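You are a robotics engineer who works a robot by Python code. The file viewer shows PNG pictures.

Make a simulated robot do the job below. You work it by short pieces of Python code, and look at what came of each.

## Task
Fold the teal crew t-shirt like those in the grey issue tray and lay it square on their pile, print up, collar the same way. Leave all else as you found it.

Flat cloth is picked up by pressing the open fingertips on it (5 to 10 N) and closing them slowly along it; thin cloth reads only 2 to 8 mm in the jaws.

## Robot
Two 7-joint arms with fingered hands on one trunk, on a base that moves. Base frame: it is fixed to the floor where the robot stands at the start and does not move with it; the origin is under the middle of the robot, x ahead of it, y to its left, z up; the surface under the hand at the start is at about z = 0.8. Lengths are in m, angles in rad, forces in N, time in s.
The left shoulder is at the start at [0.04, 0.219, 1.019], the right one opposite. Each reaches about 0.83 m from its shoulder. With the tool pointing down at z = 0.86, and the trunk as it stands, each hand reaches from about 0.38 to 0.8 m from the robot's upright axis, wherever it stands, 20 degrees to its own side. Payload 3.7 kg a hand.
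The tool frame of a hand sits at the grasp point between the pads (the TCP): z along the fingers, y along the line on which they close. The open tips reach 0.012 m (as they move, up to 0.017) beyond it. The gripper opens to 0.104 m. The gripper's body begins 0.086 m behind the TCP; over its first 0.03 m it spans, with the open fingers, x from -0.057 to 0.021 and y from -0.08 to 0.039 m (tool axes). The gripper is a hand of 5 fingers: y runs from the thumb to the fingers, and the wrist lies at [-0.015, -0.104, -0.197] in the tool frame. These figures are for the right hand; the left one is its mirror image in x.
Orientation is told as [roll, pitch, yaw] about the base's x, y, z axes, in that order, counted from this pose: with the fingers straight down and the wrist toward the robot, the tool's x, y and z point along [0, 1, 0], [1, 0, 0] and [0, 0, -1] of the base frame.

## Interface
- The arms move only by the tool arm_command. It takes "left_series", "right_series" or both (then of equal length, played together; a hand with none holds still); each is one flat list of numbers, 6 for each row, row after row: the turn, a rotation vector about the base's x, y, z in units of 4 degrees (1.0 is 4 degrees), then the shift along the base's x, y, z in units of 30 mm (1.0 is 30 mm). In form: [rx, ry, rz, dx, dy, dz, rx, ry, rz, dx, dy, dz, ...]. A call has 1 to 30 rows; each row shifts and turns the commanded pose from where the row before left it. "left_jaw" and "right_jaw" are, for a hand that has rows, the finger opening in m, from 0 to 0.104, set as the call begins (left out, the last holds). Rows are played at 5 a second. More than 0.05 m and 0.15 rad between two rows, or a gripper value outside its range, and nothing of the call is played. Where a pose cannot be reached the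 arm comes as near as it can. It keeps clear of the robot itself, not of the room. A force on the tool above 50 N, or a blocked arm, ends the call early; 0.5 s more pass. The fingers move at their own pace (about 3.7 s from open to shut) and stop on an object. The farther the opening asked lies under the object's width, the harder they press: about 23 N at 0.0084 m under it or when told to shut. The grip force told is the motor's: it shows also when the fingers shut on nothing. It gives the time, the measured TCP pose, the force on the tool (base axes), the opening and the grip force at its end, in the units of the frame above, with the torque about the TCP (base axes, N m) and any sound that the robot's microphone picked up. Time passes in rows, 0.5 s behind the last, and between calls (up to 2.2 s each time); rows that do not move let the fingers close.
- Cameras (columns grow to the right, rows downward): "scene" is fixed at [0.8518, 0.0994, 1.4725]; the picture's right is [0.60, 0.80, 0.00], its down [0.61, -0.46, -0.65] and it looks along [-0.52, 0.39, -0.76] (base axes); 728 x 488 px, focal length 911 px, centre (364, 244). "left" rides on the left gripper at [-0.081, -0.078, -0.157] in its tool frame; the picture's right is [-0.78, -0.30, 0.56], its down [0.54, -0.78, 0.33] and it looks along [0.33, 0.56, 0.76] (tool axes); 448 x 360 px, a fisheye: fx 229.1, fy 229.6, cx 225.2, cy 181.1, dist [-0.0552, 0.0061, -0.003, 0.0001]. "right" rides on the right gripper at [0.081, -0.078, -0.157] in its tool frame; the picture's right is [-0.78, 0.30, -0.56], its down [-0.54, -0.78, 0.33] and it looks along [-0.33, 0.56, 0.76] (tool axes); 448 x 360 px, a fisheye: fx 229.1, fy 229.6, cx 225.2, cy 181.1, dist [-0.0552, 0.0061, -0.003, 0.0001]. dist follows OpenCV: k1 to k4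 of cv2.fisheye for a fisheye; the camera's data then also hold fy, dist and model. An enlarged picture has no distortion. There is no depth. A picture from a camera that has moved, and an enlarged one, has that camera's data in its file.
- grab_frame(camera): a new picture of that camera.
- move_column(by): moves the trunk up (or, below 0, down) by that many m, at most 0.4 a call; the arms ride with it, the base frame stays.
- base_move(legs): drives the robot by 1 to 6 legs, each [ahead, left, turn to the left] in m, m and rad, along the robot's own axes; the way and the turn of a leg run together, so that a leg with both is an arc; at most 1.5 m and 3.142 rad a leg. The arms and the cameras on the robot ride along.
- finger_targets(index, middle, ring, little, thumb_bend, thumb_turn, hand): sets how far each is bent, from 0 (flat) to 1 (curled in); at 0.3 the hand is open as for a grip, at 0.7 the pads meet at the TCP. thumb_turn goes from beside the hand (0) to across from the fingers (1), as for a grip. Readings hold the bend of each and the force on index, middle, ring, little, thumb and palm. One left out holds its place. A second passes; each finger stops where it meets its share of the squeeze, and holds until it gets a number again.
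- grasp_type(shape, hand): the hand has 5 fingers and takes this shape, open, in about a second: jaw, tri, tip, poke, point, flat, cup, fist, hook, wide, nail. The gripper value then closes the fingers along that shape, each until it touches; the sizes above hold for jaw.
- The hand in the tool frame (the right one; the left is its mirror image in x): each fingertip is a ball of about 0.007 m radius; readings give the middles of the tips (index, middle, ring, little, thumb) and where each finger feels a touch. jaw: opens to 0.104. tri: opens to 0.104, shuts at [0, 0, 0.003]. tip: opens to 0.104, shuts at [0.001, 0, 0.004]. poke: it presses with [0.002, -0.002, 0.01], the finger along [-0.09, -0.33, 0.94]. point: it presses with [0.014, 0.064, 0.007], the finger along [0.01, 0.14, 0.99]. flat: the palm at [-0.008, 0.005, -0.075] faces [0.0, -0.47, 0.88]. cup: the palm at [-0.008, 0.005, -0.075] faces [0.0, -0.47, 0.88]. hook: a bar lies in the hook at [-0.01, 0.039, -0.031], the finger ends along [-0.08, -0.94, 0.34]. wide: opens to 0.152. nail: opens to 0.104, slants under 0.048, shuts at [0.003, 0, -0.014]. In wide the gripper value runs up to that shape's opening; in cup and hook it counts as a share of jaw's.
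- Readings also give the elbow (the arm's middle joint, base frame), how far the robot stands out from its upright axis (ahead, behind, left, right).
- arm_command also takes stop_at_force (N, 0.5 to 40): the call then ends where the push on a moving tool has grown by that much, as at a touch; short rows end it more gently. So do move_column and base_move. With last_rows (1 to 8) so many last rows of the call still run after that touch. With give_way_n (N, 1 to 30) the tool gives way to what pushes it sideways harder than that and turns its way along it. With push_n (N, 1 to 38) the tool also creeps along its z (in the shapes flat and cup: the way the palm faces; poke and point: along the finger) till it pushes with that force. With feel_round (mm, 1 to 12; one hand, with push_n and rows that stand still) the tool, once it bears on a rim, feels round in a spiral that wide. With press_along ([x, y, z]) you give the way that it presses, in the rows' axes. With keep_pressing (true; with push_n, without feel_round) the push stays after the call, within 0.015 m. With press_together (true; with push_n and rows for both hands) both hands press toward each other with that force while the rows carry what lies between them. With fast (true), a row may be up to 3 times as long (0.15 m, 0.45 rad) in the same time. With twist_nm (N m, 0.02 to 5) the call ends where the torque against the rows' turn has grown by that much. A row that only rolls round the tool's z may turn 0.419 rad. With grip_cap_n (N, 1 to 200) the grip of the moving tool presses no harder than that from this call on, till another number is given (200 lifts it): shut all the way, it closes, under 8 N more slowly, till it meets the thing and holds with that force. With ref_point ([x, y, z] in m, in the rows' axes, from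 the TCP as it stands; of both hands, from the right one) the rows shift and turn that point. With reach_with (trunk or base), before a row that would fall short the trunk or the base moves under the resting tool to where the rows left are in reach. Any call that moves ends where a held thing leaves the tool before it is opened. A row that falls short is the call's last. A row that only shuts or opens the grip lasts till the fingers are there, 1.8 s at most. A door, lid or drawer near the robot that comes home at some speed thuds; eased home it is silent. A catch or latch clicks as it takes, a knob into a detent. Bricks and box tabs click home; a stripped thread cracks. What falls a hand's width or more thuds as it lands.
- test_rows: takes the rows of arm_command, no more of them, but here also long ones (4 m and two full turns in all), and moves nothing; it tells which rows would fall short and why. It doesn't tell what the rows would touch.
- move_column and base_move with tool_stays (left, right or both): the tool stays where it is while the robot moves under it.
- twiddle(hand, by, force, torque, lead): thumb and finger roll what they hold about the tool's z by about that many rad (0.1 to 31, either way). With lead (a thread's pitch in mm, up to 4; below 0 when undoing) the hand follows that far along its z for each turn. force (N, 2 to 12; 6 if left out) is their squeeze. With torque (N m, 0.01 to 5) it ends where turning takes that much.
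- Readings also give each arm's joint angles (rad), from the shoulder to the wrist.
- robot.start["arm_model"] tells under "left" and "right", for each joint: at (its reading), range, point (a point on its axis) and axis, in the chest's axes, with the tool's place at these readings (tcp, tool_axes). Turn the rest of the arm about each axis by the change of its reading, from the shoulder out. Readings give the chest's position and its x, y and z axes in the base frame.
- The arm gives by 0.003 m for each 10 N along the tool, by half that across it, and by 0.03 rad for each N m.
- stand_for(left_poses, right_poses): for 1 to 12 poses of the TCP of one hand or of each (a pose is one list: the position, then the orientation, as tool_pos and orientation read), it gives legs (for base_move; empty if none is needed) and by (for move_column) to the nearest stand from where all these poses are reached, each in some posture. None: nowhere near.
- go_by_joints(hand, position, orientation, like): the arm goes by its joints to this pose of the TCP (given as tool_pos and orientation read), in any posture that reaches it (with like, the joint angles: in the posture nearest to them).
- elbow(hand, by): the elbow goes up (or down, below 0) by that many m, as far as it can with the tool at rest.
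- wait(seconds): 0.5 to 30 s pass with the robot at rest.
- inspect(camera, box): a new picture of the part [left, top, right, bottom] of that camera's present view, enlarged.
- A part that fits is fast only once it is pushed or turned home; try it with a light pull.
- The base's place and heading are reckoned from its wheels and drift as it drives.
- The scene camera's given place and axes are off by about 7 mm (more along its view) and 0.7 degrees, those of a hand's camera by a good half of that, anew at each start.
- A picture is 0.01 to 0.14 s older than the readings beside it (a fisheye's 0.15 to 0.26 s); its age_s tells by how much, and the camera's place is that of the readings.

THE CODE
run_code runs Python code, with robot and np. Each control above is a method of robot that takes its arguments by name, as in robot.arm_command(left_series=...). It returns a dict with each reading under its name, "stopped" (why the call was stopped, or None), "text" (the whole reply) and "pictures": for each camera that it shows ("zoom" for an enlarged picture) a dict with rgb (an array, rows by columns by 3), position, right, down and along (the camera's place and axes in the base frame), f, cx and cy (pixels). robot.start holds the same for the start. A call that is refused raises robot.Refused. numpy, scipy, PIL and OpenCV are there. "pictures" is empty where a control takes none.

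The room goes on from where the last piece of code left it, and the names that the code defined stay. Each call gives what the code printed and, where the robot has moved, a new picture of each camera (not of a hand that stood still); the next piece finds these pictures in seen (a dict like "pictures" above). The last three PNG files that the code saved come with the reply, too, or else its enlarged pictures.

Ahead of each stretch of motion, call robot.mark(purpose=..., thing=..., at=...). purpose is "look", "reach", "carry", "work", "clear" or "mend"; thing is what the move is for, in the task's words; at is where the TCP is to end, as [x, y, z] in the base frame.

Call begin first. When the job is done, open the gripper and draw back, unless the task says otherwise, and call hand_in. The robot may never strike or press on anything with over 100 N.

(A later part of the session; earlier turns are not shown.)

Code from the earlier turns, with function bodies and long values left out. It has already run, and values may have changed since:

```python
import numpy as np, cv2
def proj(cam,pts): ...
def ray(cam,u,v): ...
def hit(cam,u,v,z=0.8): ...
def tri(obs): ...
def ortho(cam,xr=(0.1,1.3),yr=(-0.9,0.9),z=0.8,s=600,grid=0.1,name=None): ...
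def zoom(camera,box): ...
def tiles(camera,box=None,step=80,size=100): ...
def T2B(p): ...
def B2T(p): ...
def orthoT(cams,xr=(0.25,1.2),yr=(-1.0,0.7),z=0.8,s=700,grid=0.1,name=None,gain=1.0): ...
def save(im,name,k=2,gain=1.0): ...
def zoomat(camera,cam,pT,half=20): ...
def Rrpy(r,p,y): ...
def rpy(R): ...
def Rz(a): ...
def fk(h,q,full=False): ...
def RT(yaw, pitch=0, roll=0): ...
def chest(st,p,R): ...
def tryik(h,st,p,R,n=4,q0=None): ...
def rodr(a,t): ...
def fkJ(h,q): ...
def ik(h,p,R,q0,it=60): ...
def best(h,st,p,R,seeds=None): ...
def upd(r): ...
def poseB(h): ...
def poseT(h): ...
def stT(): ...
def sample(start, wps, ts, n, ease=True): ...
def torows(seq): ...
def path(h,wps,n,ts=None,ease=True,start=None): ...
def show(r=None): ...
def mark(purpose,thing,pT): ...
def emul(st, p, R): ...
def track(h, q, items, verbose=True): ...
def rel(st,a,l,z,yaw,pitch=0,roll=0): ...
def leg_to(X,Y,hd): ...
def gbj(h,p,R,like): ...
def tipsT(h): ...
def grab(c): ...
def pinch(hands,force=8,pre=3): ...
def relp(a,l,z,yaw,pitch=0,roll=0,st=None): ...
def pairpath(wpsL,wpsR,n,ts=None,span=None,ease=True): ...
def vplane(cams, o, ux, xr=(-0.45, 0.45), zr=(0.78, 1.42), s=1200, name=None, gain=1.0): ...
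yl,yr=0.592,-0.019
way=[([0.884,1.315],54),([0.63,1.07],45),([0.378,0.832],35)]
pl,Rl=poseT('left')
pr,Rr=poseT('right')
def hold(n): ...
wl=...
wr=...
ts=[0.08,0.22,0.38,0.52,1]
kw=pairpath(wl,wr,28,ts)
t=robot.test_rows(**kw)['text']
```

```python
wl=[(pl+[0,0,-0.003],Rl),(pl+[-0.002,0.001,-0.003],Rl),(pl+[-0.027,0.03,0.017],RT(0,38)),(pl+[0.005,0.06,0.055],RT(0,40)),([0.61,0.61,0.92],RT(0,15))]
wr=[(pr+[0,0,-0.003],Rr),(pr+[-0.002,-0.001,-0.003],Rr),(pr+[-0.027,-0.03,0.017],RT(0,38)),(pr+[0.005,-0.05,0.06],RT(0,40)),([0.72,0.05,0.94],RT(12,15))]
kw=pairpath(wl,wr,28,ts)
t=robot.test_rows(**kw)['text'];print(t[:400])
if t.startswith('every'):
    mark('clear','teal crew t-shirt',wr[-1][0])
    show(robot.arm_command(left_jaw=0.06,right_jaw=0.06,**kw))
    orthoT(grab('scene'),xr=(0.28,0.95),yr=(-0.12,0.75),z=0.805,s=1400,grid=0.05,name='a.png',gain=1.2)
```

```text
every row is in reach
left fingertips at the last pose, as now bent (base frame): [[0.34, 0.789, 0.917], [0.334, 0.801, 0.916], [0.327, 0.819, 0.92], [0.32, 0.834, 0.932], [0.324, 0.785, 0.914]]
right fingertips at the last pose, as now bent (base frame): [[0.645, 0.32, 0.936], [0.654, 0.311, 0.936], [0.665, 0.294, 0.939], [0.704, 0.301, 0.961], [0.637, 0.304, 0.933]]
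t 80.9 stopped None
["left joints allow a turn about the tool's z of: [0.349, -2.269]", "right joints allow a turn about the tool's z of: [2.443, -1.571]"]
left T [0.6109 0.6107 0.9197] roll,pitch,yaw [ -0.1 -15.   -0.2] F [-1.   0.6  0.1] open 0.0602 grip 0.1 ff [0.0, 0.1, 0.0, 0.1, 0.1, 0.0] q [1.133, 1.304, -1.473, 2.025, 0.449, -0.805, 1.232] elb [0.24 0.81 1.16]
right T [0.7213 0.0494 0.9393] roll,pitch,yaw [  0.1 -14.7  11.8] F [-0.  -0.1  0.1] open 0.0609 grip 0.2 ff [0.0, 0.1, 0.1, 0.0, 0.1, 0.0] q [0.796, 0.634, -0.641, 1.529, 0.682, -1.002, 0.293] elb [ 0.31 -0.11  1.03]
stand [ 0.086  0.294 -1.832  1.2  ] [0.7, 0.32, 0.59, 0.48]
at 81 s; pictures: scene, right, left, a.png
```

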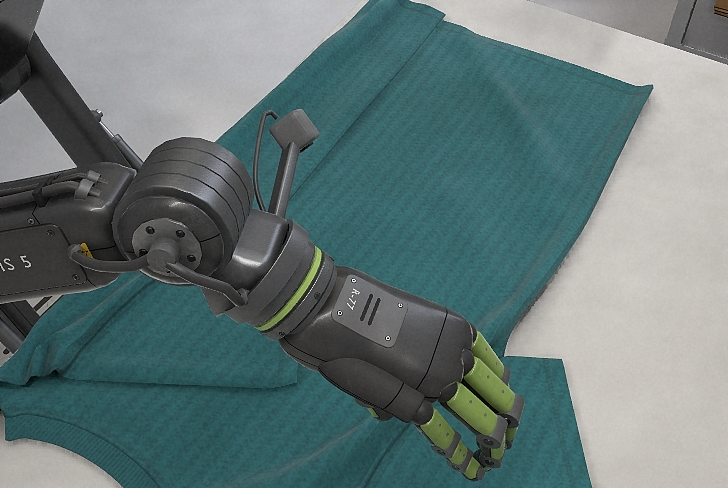

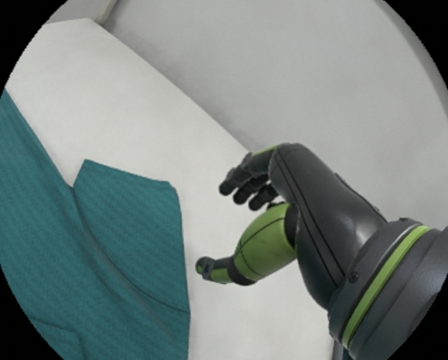

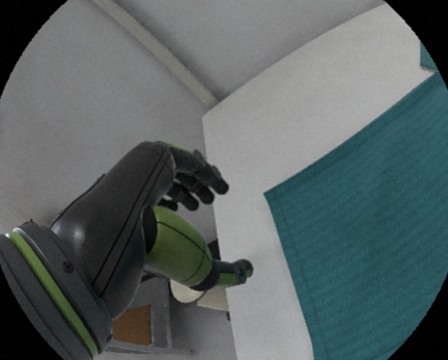

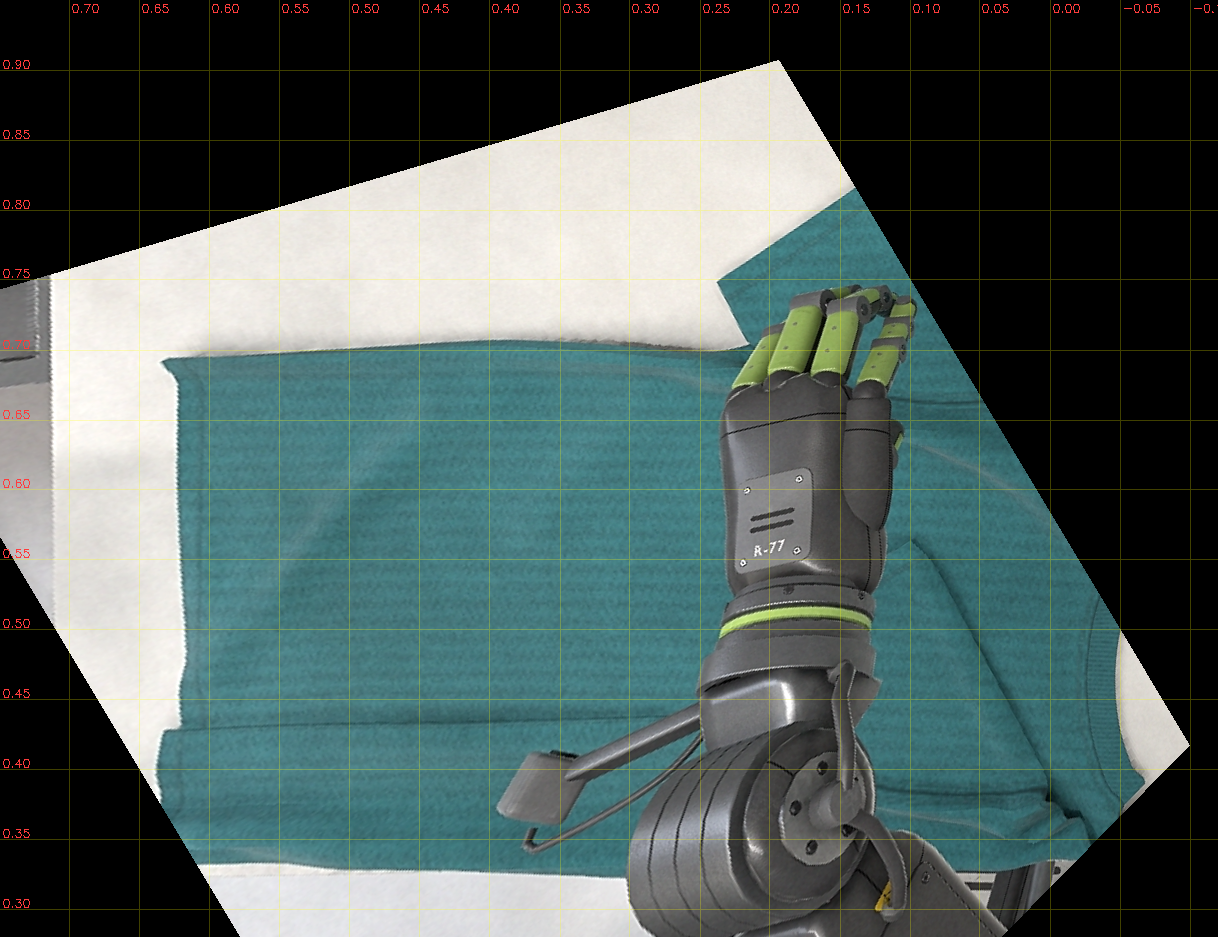

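```python
S_2={c:grab(c) for c in('scene','left','right')}
TL=tiles('left',box=[180,0,448,360],step=70,size=90);TR=tiles('right',box=[0,0,300,360],step=70,size=90)
orthoT(TL+[S_2['left']],xr=(0.4,1.15),yr=(0.1,0.8),z=0.805,s=1300,grid=0.05,name='a.png',gain=1.4)
orthoT(TR+[S_2['right']],xr=(0.4,1.15),yr=(-0.15,0.75),z=0.805,s=1300,grid=0.05,name='b.png',gain=1.2)
save(zoom('scene',[0,270,220,450]),'c.png',1.5,1.4)
```

```text
at 81 s; pictures: a.png, b.png, c.png
```

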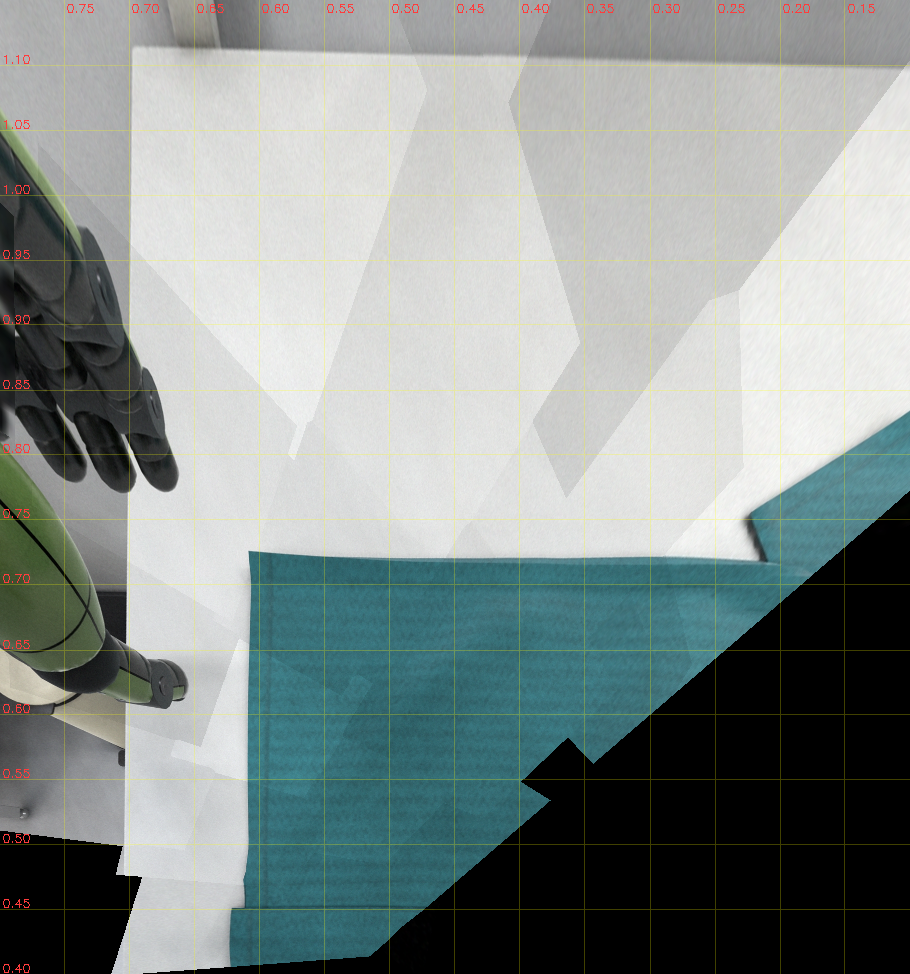

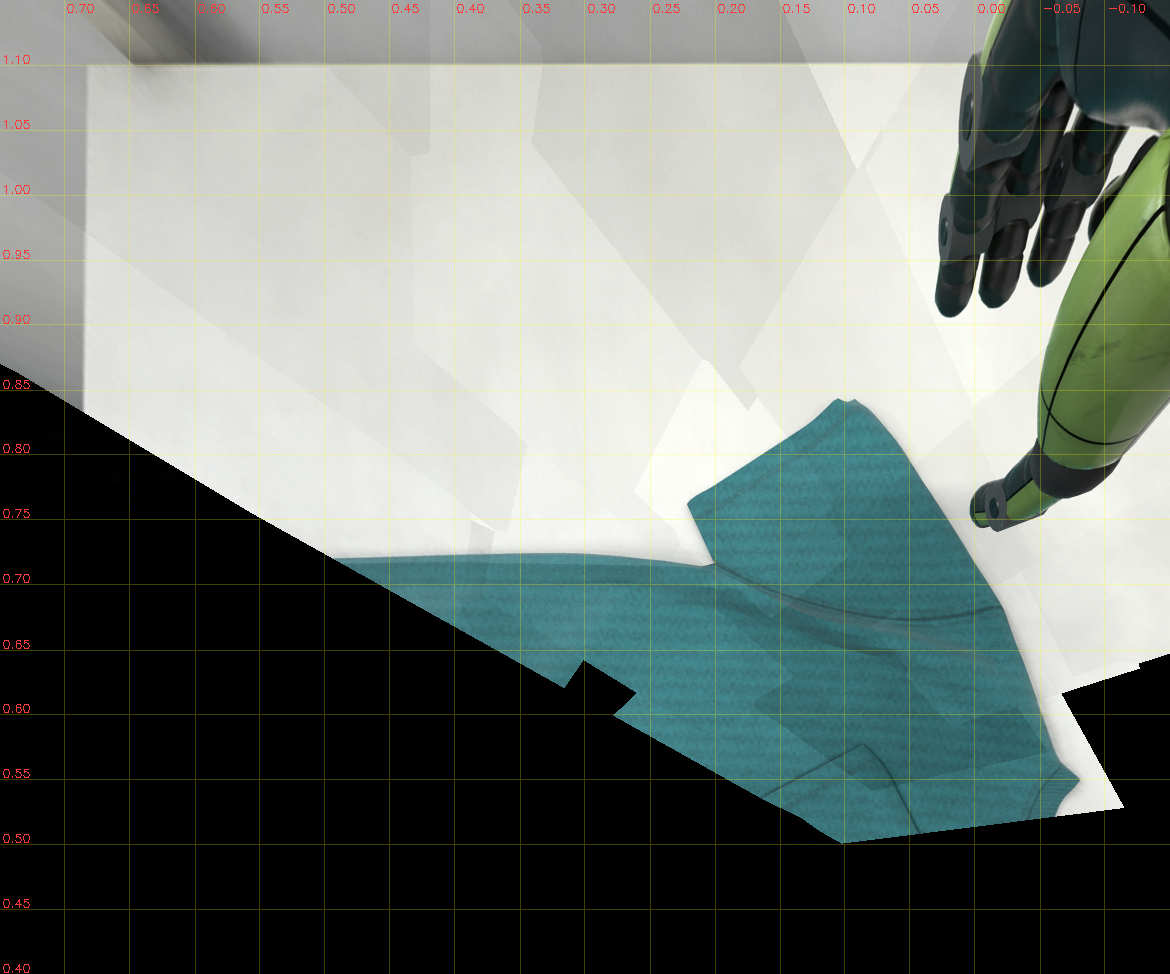

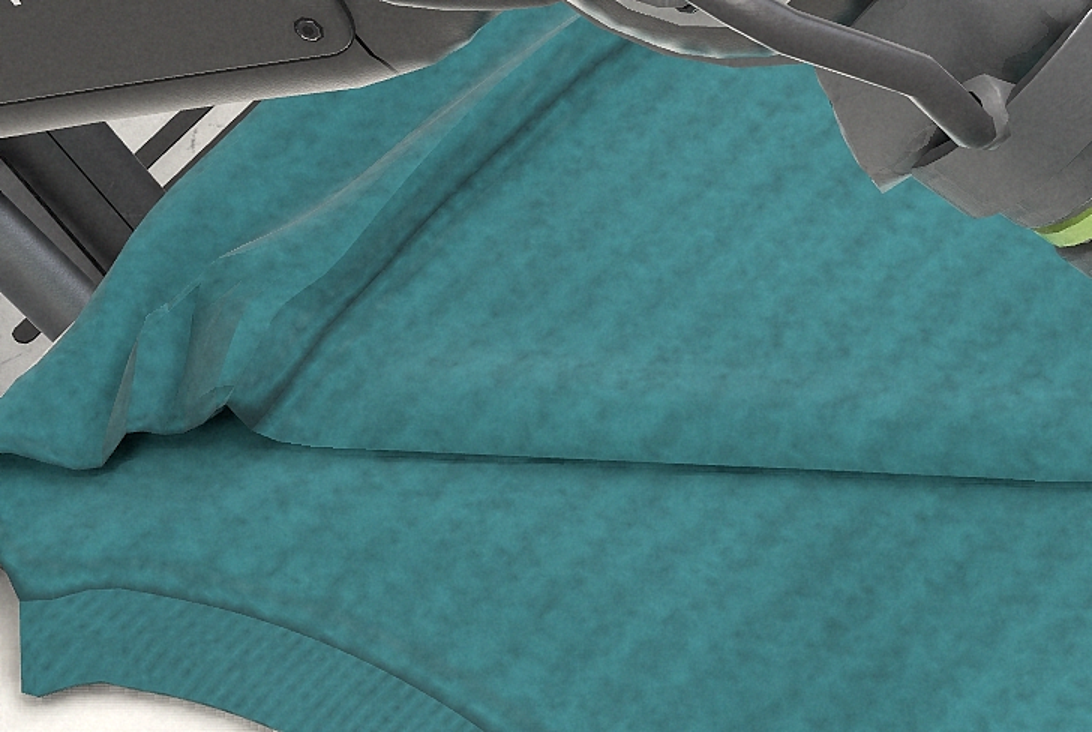

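```python
mark('reach','teal crew t-shirt',[0.80,0.105,0.813])
show(robot.base_move(legs=[[0.035,0,0]]))
gL=np.array([0.684,0.580,0.828]);gR=np.array([0.801,0.105,0.828]);RL=RT(0,1);RR=RT(0,1)
kw=pairpath([(gL+[0,0.003,0.03],RT(0,3)),(gL,RL)],[(gR+[0,-0.003,0.035],RT(2,3)),(gR,RR)],9,[0.65,1])
t=robot.test_rows(left_series=kw['left_series']+[0,0,0,0,0,-0.6],right_series=kw['right_series']+[0,0,0,0,0,-0.6])['text'];print(t[:300])
if t.startswith('every'):
    show(robot.arm_command(left_jaw=0.05,right_jaw=0.06,**kw))
    print(tipsT('left').round(3),tipsT('right').round(3))
    def over(h,name):
        g=grab(h);z=zoom(h,[150,110,330,330] if h=='left' else [120,110,300,330]);im=z['rgb'].copy()
        t=tipsT(h);t[:,2]=0.803
        for u,v in proj(z,T2B(t[[0,1,2,4]])): cv2.circle(im,(int(u),int(v)),4,(255,0,0),1)
        save(im,name,1.7,1.4)
    over('left','a.png');over('right','b.png')
```

```text
t 82.3 stopped None
[]
left T [0.6466 0.6094 0.919 ] roll,pitch,yaw [ -0.1 -14.9  -0.2] F [-1.4  0.8  0.3] open 0.0602 grip 0.1 ff [0.1, 0.0, 0.0, 0.0, 0.0, 0.0] q [1.134, 1.304, -1.473, 2.025, 0.449, -0.805, 1.232] elb [0.28 0.81 1.16]
right T [0.7565 0.0487 0.9384] roll,pitch,yaw [  0.1 -14.6  11.8] F [-0.2  0.2  0.2] open 0.0609 grip 0.0 ff [0.0, 0.0, 0.0, 0.0, 0.0, 0.0] q [0.794, 0.635, -0.641, 1.532, 0.681, -1.002, 0.295] elb [ 0.35 -0.11  1.03]
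stand [ 0.124  0.29  -1.946  1.2  ] [0.7, 0.32, 0.59, 0.48]
every row is in reach
left fingertips at the last pose, as now bent (base frame): [[0.452, 0.801, 0.808], [0.445, 0.817, 0.808], [0.44, 0.832, 0.811], [0.436, 0.848, 0.824], [0.38, 0.779, 0.807]]
right fingertips at the last pose, as now bent (base frame): [[0.734, 0.417, 0.808], [0.74, 0.401, 0.808
t 85.1 stopped None
["left joints allow a turn about the tool's z of: [0.349, -2.443]", "right joints allow a turn about the tool's z of: [1.047, -0.698]"]
left T [0.6825 0.58   0.8294] roll,pitch,yaw [-0.1 -1.3 -0.2] F [-0.2 -0.2 -0.2] open 0.0493 grip 0.1 ff [0.0, 0.0, 0.0, 0.0, 0.0, 0.0] q [1.119, 1.002, -1.517, 1.651, 0.702, -0.82, 1.028] elb [0.35 0.76 1.12]
right T [0.7995 0.106  0.8294] roll,pitch,yaw [ 0.1 -0.9  0.3] F [-0.1 -0.1  0. ] open 0.0609 grip 0.1 ff [0.1, 0.1, 0.0, 0.1, 0.0, 0.1] q [0.925, 0.26, -0.747, 0.951, 0.461, -1.005, 0.426] elb [ 0.41 -0.    1.03]
stand [ 0.124  0.29  -1.946  1.2  ] [0.75, 0.32, 0.54, 0.37]
[[0.714 0.574 0.826]
 [0.712 0.591 0.826]
 [0.715 0.607 0.828]
 [0.717 0.622 0.843]
 [0.649 0.58  0.825]] [[0.837 0.112 0.826]
 [0.837 0.095 0.826]
 [0.838 0.078 0.829]
 [0.836 0.064 0.84 ]
 [0.761 0.106 0.825]]
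at 85 s; pictures: scene, right, left, a.png, b.png
```

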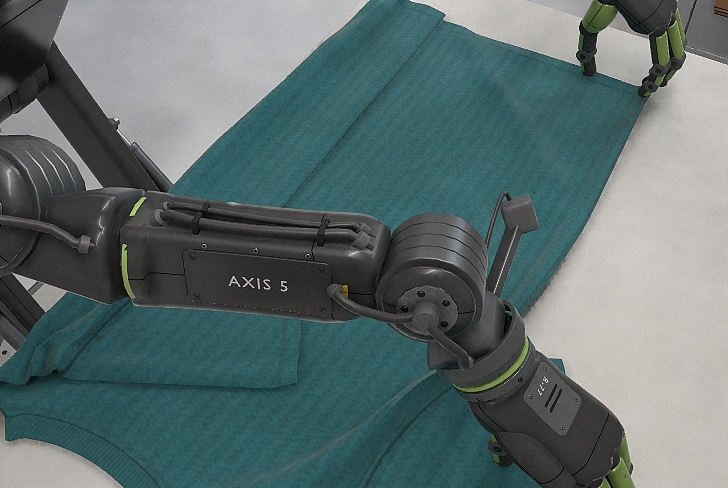

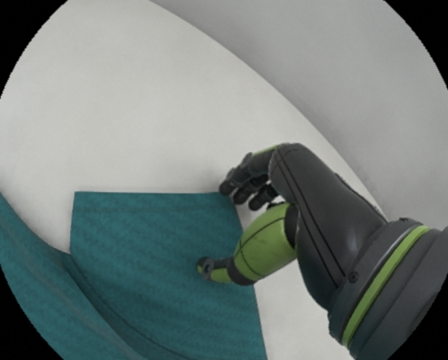

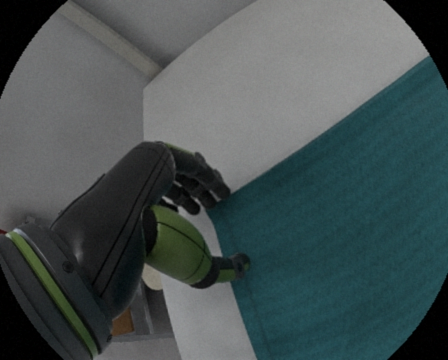

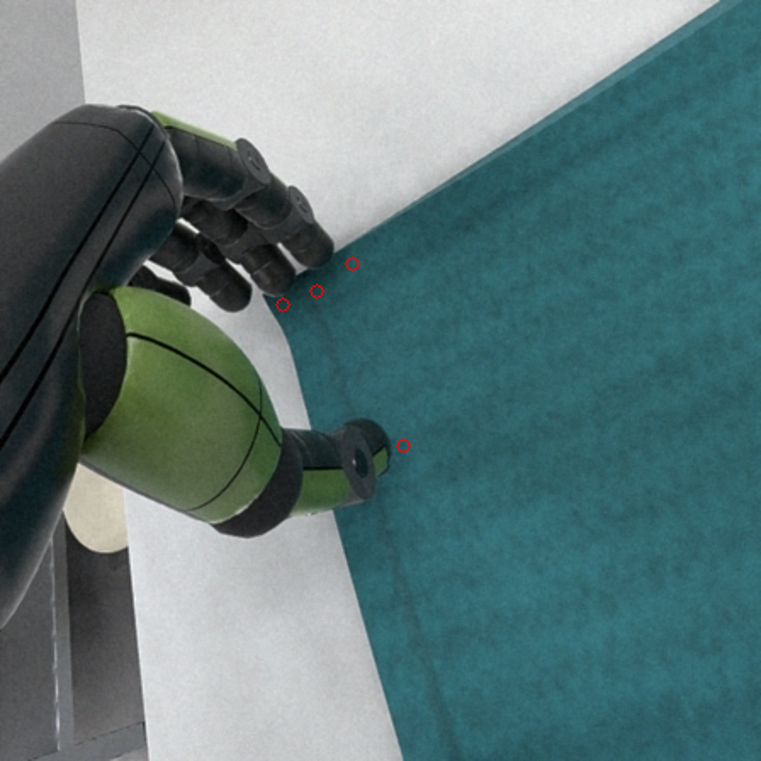

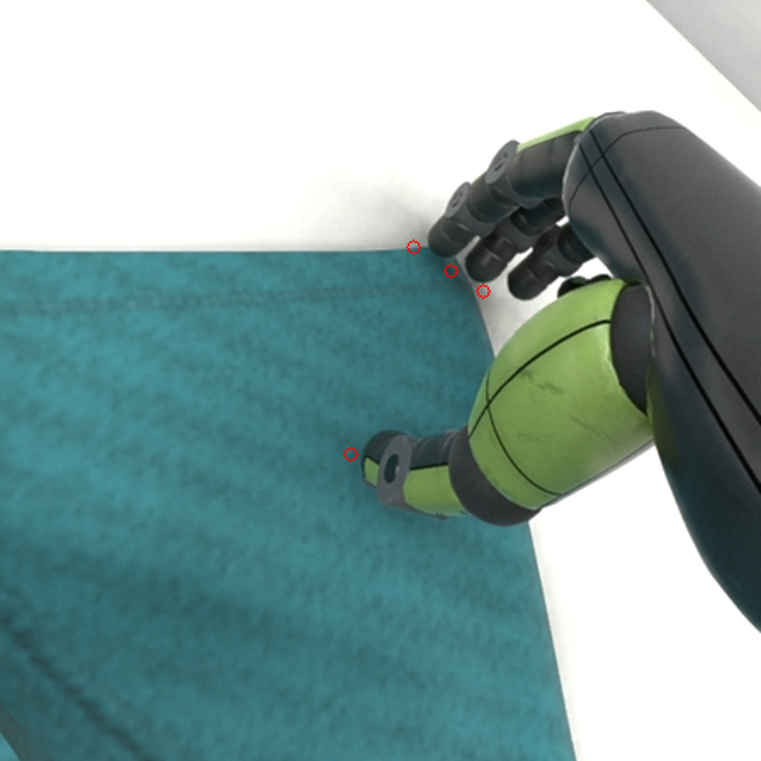

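```python
gL=np.array([0.694,0.584,0.8125]);gR=np.array([0.796,0.104,0.813])
kw=pairpath([(gL+[0,0,0.012],RT(0,0)),(gL,RT(0,0))],[(gR+[0,0,0.012],RT(0,0.5)),(gR,RT(0,0.5))],6,[0.45,1],ease=False)
mark('reach','teal crew t-shirt',gR)
show(robot.arm_command(stop_at_force=4,**kw))
mark('work','teal crew t-shirt',gR)
pinch(['left','right'],pre=4)
save(zoom('left',[170,140,310,300]),'a.png',1.8,1.7);save(zoom('right',[140,140,280,300]),'b.png',1.8,1.4)
```

```text
t 87.2 stopped stopped in row 6 (right hand): the force on the tool changed by as much as was asked; the commanded pose now lies on the row's line, as far along as the tool got
["left joints allow a turn about the tool's z of: [0.349, -2.269]", "right joints allow a turn about the tool's z of: [1.047, -0.698]", "stopped in row 6 (right hand): the force on the tool changed by as much as was asked; the commanded pose now lies on the row's line, as far along as the tool got"]
left T [0.6944 0.5838 0.8134] roll,pitch,yaw [0.2 0.  0.2] F [ 0.  -0.4 -0.2] open 0.0493 grip 0.1 ff [0.0, 0.0, 0.1, 0.0, 0.0, 0.0] q [1.138, 0.953, -1.56, 1.552, 0.742, -0.782, 1.002] elb [0.36 0.75 1.12]
right T [0.7964 0.1037 0.8148] roll,pitch,yaw [ 0.  -0.8 -0.2] F [-0.3 -0.5  1.4] open 0.0598 grip 0.1 ff [0.0, 0.0, 0.0, 0.0, 0.0, 0.0] q [0.906, 0.257, -0.749, 0.934, 0.447, -0.979, 0.435] elb [ 0.41 -0.    1.02]
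stand [ 0.124  0.29  -1.946  1.2  ] [0.75, 0.32, 0.53, 0.36]
left pressed [0.6943 0.5832 0.8112] [-0.3, 0.2, 8.3] [0.8071 0.807  0.8094 0.8238 0.8083]
right pressed [0.7967 0.1037 0.8139] [-0.9, -0.7, 8.2] [0.8109 0.8109 0.8137 0.8244 0.8105]
t 93.3 stopped None
["left joints allow a turn about the tool's z of: [0.349, -2.269]", "right joints allow a turn about the tool's z of: [0.873, -0.698]"]
left T [0.6944 0.5834 0.8108] roll,pitch,yaw [0.  0.1 0.2] F [-1.7  0.   7.4] open 0.0 grip 23.4 ff [0.0, 0.0, 0.0, 0.1, 0.0, 0.0] q [1.131, 0.942, -1.559, 1.531, 0.75, -0.773, 0.99] elb [0.36 0.75 1.11]
right T [0.797  0.1033 0.813 ] roll,pitch,yaw [ 0.  -0.8 -0.1] F [-1.8 -0.5  8. ] open 0.0007 grip 22.8 ff [0.0, 0.0, 0.0, 0.1, 0.0, 0.1] q [0.913, 0.246, -0.749, 0.902, 0.45, -0.963, 0.422] elb [0.41 0.   1.02]
stand [ 0.124  0.29  -1.946  1.2  ] [0.73, 0.32, 0.53, 0.36]
left [[0.6933, 0.5778, 0.8083], [0.6935, 0.5937, 0.8065], [0.6943, 0.6094, 0.809], [0.6964, 0.6251, 0.8219], [0.6764, 0.5834, 0.8087]]
right [[0.7948, 0.1082, 0.8112], [0.7939, 0.0933, 0.8113], [0.7972, 0.0746, 0.8129], [0.8277, 0.0602, 0.8252], [0.7799, 0.104, 0.8108]]
at 93 s; pictures: scene, right, left, a.png, b.png
```

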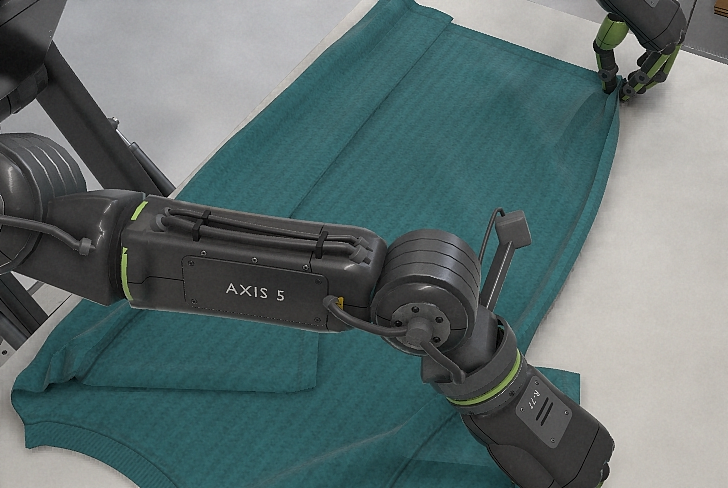

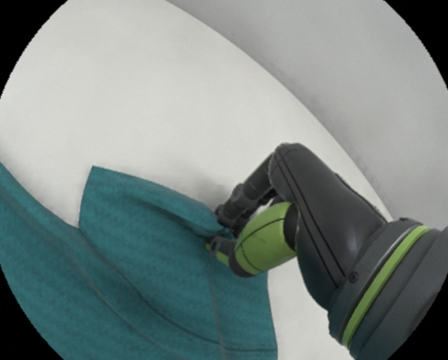

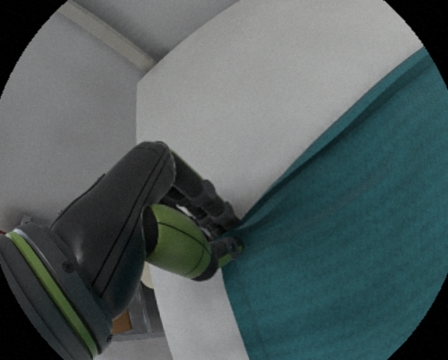

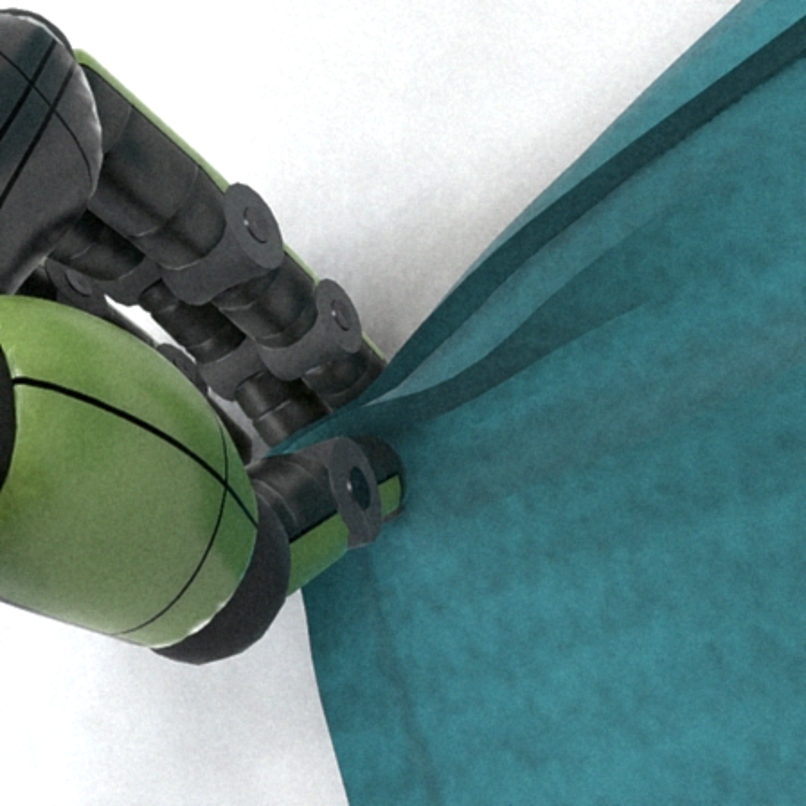

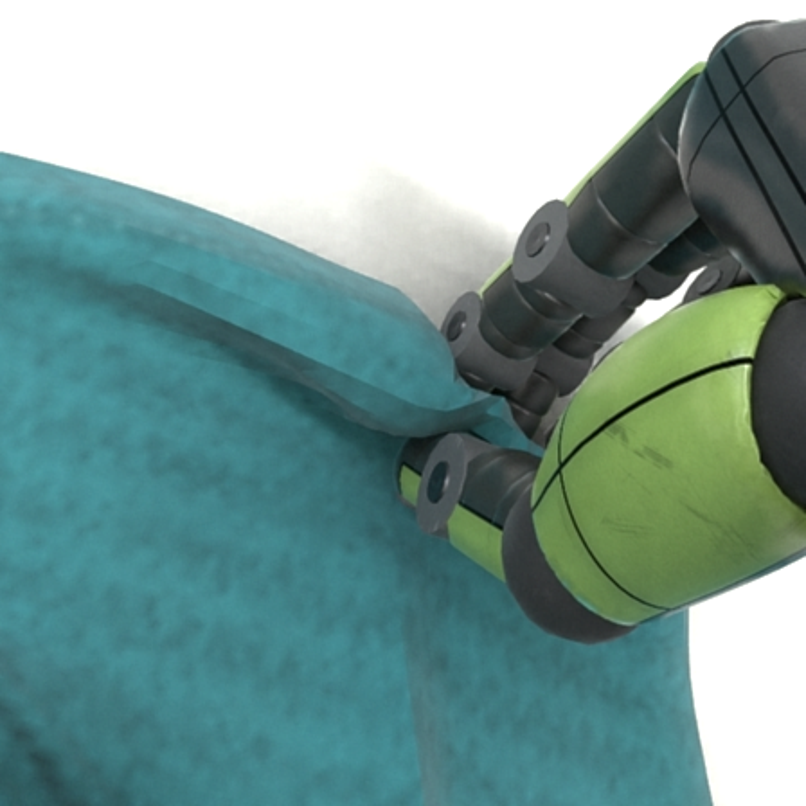

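```python
def omap(cam,name,z=0.81,xr=(0.28,0.9),yr=(-0.15,0.72),s=1400,gain=1.2,off=(0.014,-0.015)):
    c=dict(cam);c['position']=np.array(cam['position'])+T2B(np.array([off[0],off[1],0.]))
    return orthoT(c,xr=xr,yr=yr,z=z,s=s,grid=0.05,name=name,gain=gain)
omap(grab('scene'),'a.png');
```

```text
at 93 s; pictures: a.png
```

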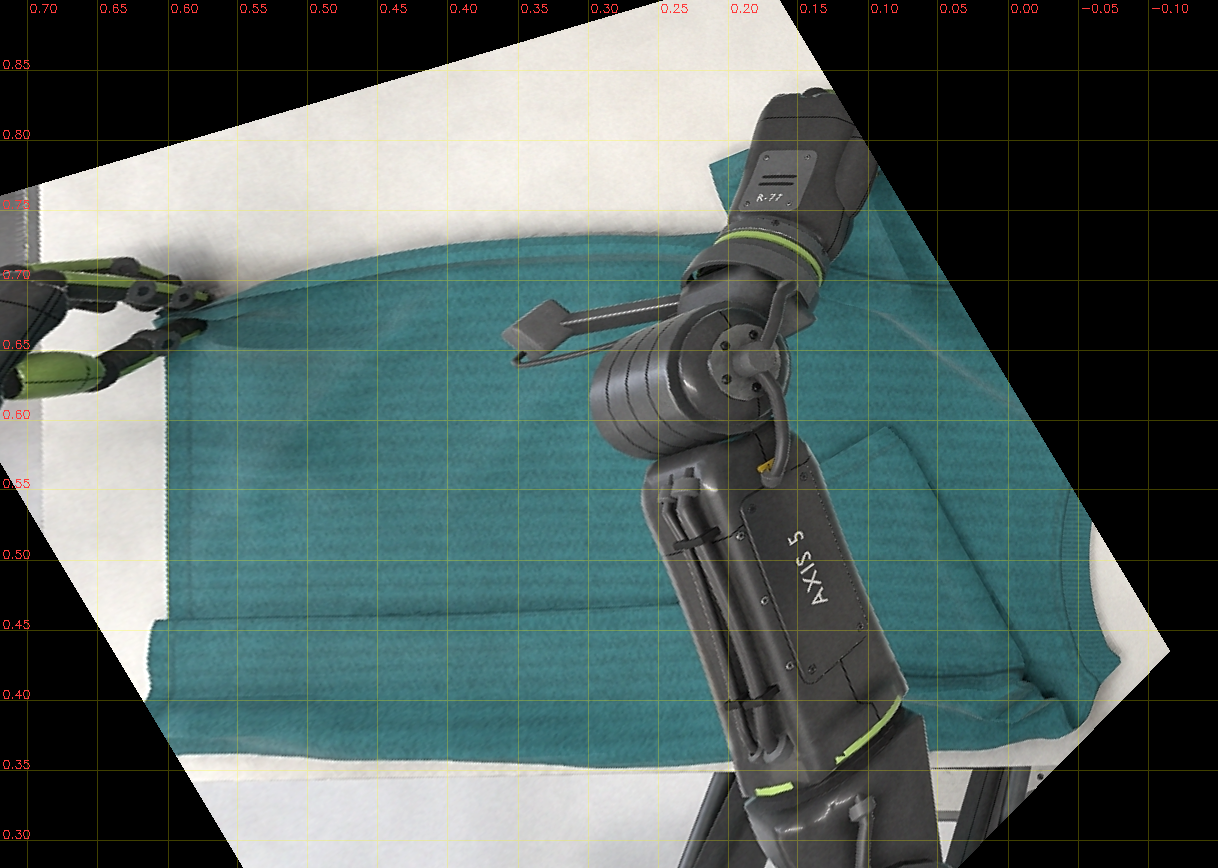

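```python
aL=[(0.692,0.835,2),(0.678,0.856,8),(0.657,0.863,16),(0.637,0.856,24),(0.622,0.843,30)]
aR=[(0.796,0.85,2),(0.752,0.917,8),(0.668,0.947,16),(0.583,0.922,24),(0.528,0.862,30)]
wl=[([x,0.586,z],RT(0,a)) for x,z,a in aL];wr=[([x,0.102,z],RT(0,a)) for x,z,a in aR]
kw=pairpath(wl,wr,20,[0.14,0.36,0.58,0.8,1])
t=robot.test_rows(**kw)['text'];print(t[:300])
if t.startswith('every'):
    mark('work','teal crew t-shirt',wr[-1][0])
    show(robot.arm_command(**kw))
    omap(grab('scene'),'a.png')
```

```text
every row is in reach
left fingertips at the last pose, as now bent (base frame): [[0.358, 0.771, 0.835], [0.353, 0.786, 0.833], [0.347, 0.802, 0.837], [0.337, 0.814, 0.849], [0.343, 0.771, 0.827]]
right fingertips at the last pose, as now bent (base frame): [[0.447, 0.296, 0.853], [0.453, 0.282, 0.
t 97.9 stopped None
["left joints allow a turn about the tool's z of: [5.236, -2.269]", "right joints allow a turn about the tool's z of: [1.571, -5.411]"]
left T [0.6217 0.5862 0.838 ] roll,pitch,yaw [  0.2 -29.8  -0.3] F [-2.2  1.4 -0.1] open 0.0 grip 23.1 ff [0.1, 0.0, 0.0, 0.0, 0.1, 0.1] q [0.665, 1.201, -1.389, 1.986, -0.456, -0.843, 1.836] elb [0.27 0.8  1.1 ]
right T [0.5261 0.1017 0.8567] roll,pitch,yaw [ -0.1 -29.8  -0.2] F [-0.1  0.1 -0.1] open 0.0 grip 23.1 ff [0.1, 0.1, 0.0, 0.1, 0.0, 0.0] q [-0.07, 0.771, -0.688, 2.295, -0.497, -1.023, 1.166] elb [ 0.15 -0.14  0.96]
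stand [ 0.124  0.29  -1.946  1.2  ] [0.51, 0.32, 0.58, 0.51]
at 98 s; pictures: scene, right, left, a.png
```

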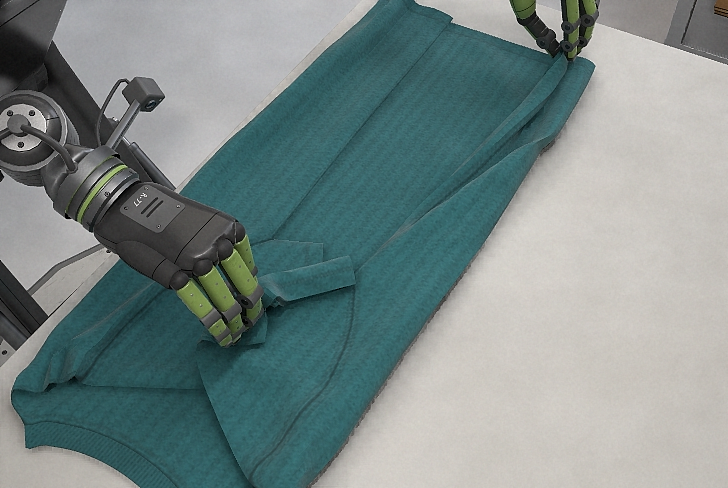

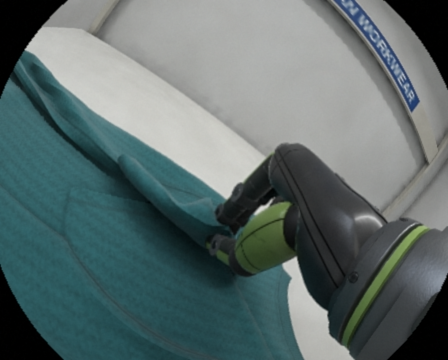

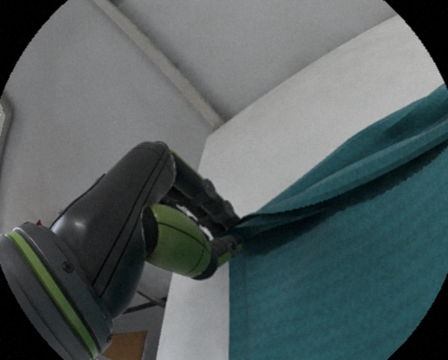

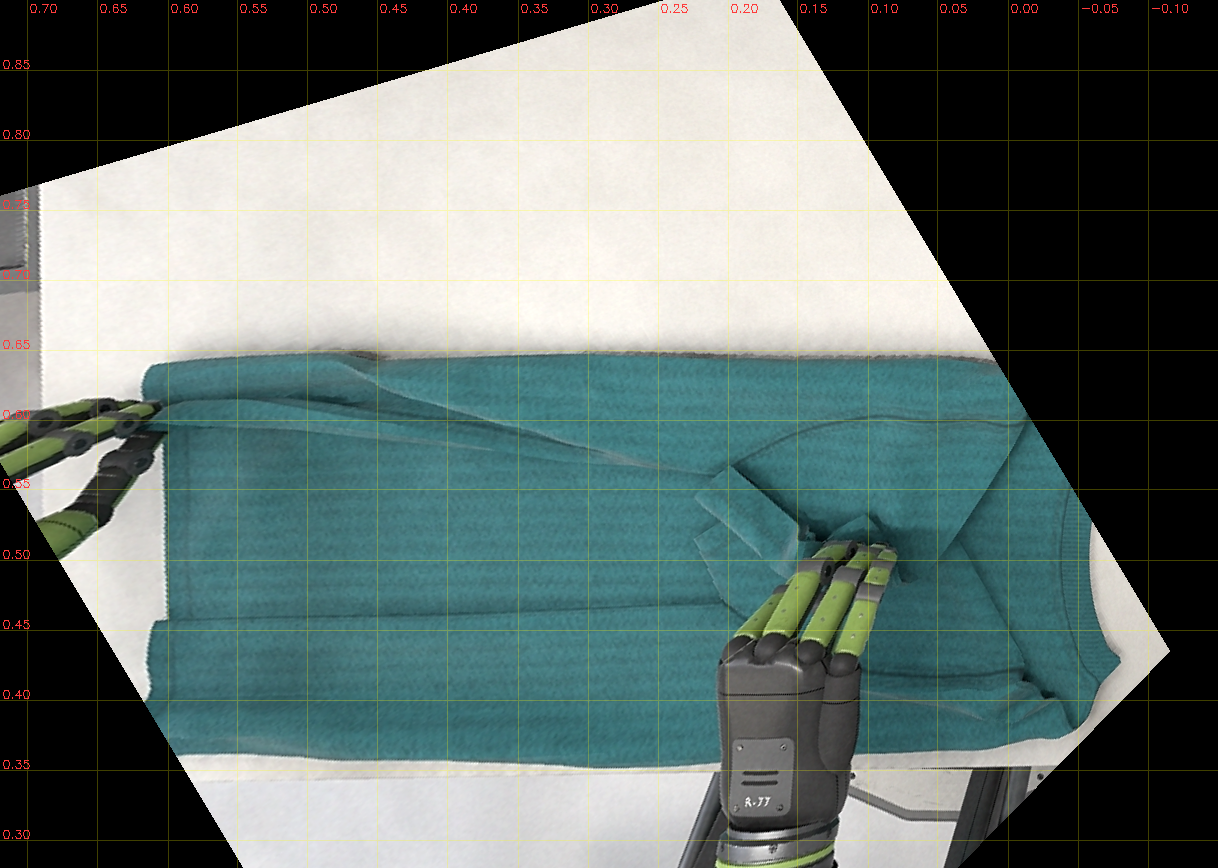

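```python
save(zoom('scene',[360,20,620,280]),'a.png',1.6,1.4);save(zoom('scene',[170,230,400,440]),'b.png',1.5,1.4);save(zoom('left',[210,80,448,290]),'c.png',2,2.0)
```

```text
at 98 s; pictures: a.png, b.png, c.png
```

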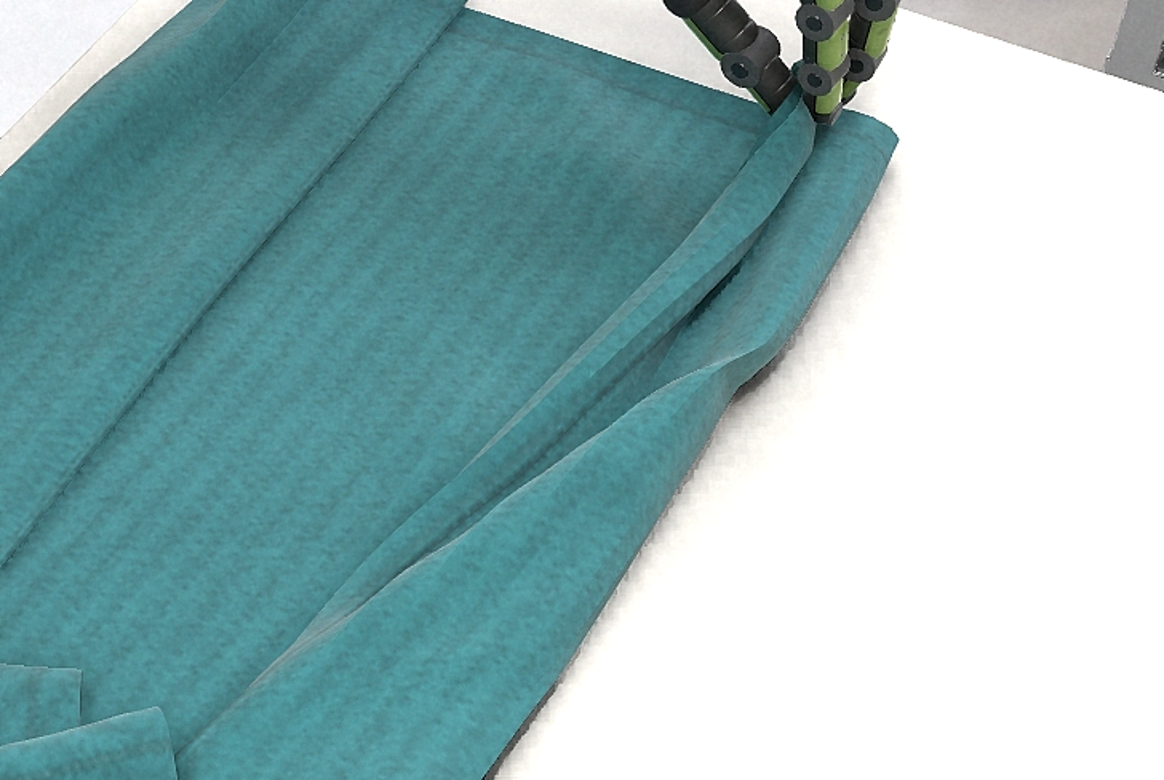

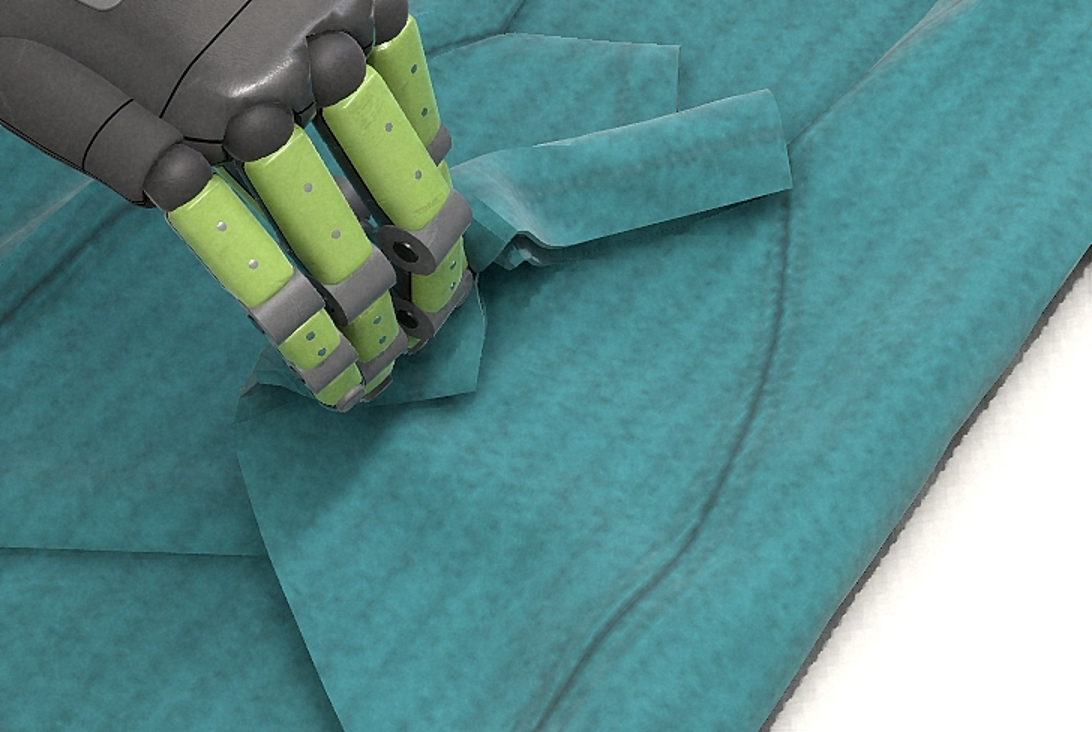

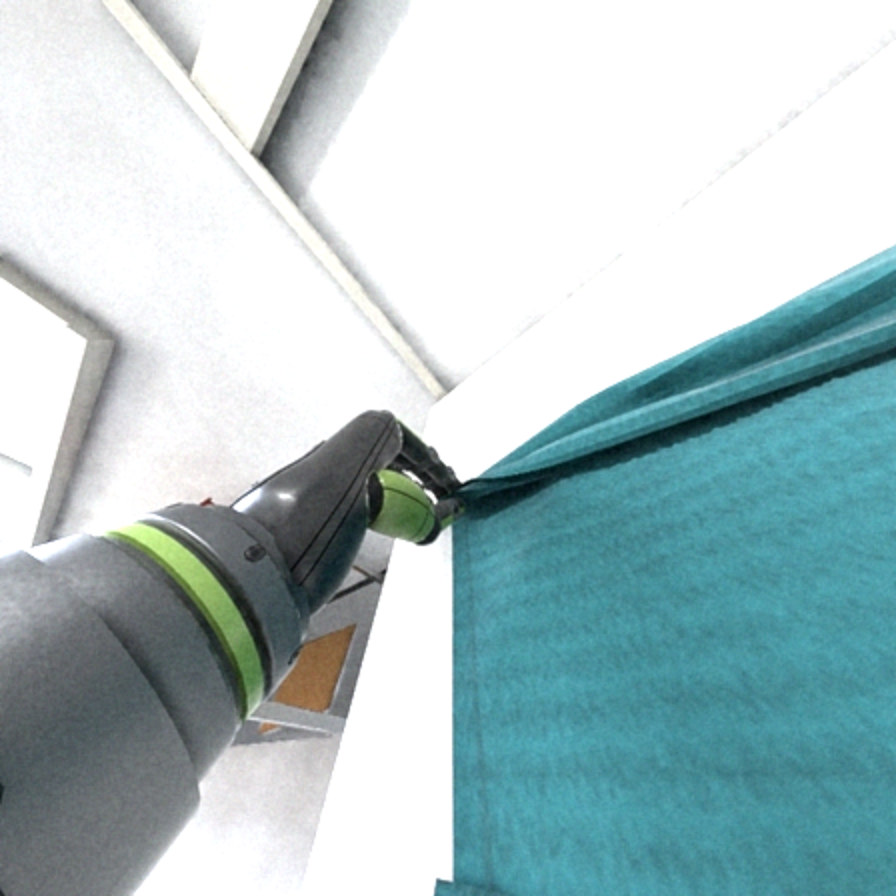

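```python
wl=[([0.600,0.586,0.831],RT(0,22))];wr=[([0.500,0.102,0.836],RT(0,22))]
mark('work','teal crew t-shirt',wr[-1][0])
show(robot.arm_command(**pairpath(wl,wr,5)))
omap(grab('scene'),'a.png')
wl=[([0.600,0.586,0.831],RT(0,22)),([0.57,0.586,0.829],RT(0,14)),([0.525,0.586,0.831],RT(0,12)),([0.51,0.586,0.875],RT(0,18))]
wr=[([0.500,0.102,0.836],RT(0,22)),([0.47,0.105,0.836],RT(0,16)),([0.43,0.108,0.842],RT(0,16)),([0.42,0.10,0.885],RT(0,18))]
kw=pairpath(wl,wr,16,[0.2,0.48,0.76,1],ease=False)
t=robot.test_rows(**kw)['text'];print(t[:400])
```

```text
t 99.6 stopped None
["left joints allow a turn about the tool's z of: [5.411, -2.094]", "right joints allow a turn about the tool's z of: [1.745, -5.411]"]
left T [0.5995 0.5858 0.8306] roll,pitch,yaw [  0.2 -22.1   0.1] F [-2.1  1.2  0.2] open 0.0 grip 22.8 ff [0.0, 0.0, 0.1, 0.1, 0.0, 0.0] q [0.705, 1.234, -1.408, 2.047, -0.236, -0.85, 1.696] elb [0.26 0.8  1.11]
right T [0.5008 0.1023 0.836 ] roll,pitch,yaw [  0.3 -22.1   0. ] F [0.  0.  0.1] open 0.0 grip 23.0 ff [0.1, 0.1, 0.0, 0.0, 0.0, 0.1] q [-0.079, 0.798, -0.698, 2.323, -0.365, -1.086, 1.121] elb [ 0.14 -0.14  0.97]
stand [ 0.124  0.29  -1.946  1.2  ] [0.49, 0.32, 0.58, 0.51]
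right hand would fall short: row 13, 14, 15, 16 (row 13: joint 4 at its end (1 is at the shoulder); short by 0.004 m and 0.0 rad; the last pose is in reach with the trunk moved by -0.4 m; with reach_with the robot looks for a place from which the rows are in reach)
left fingertips at the last pose, as now bent (base frame): [[0.256, 0.729, 0.872], [0.25, 0.744, 0.871], [0.244, 0.76, 0.874], [0.236
at 100 s; pictures: scene, right, left, a.png
```

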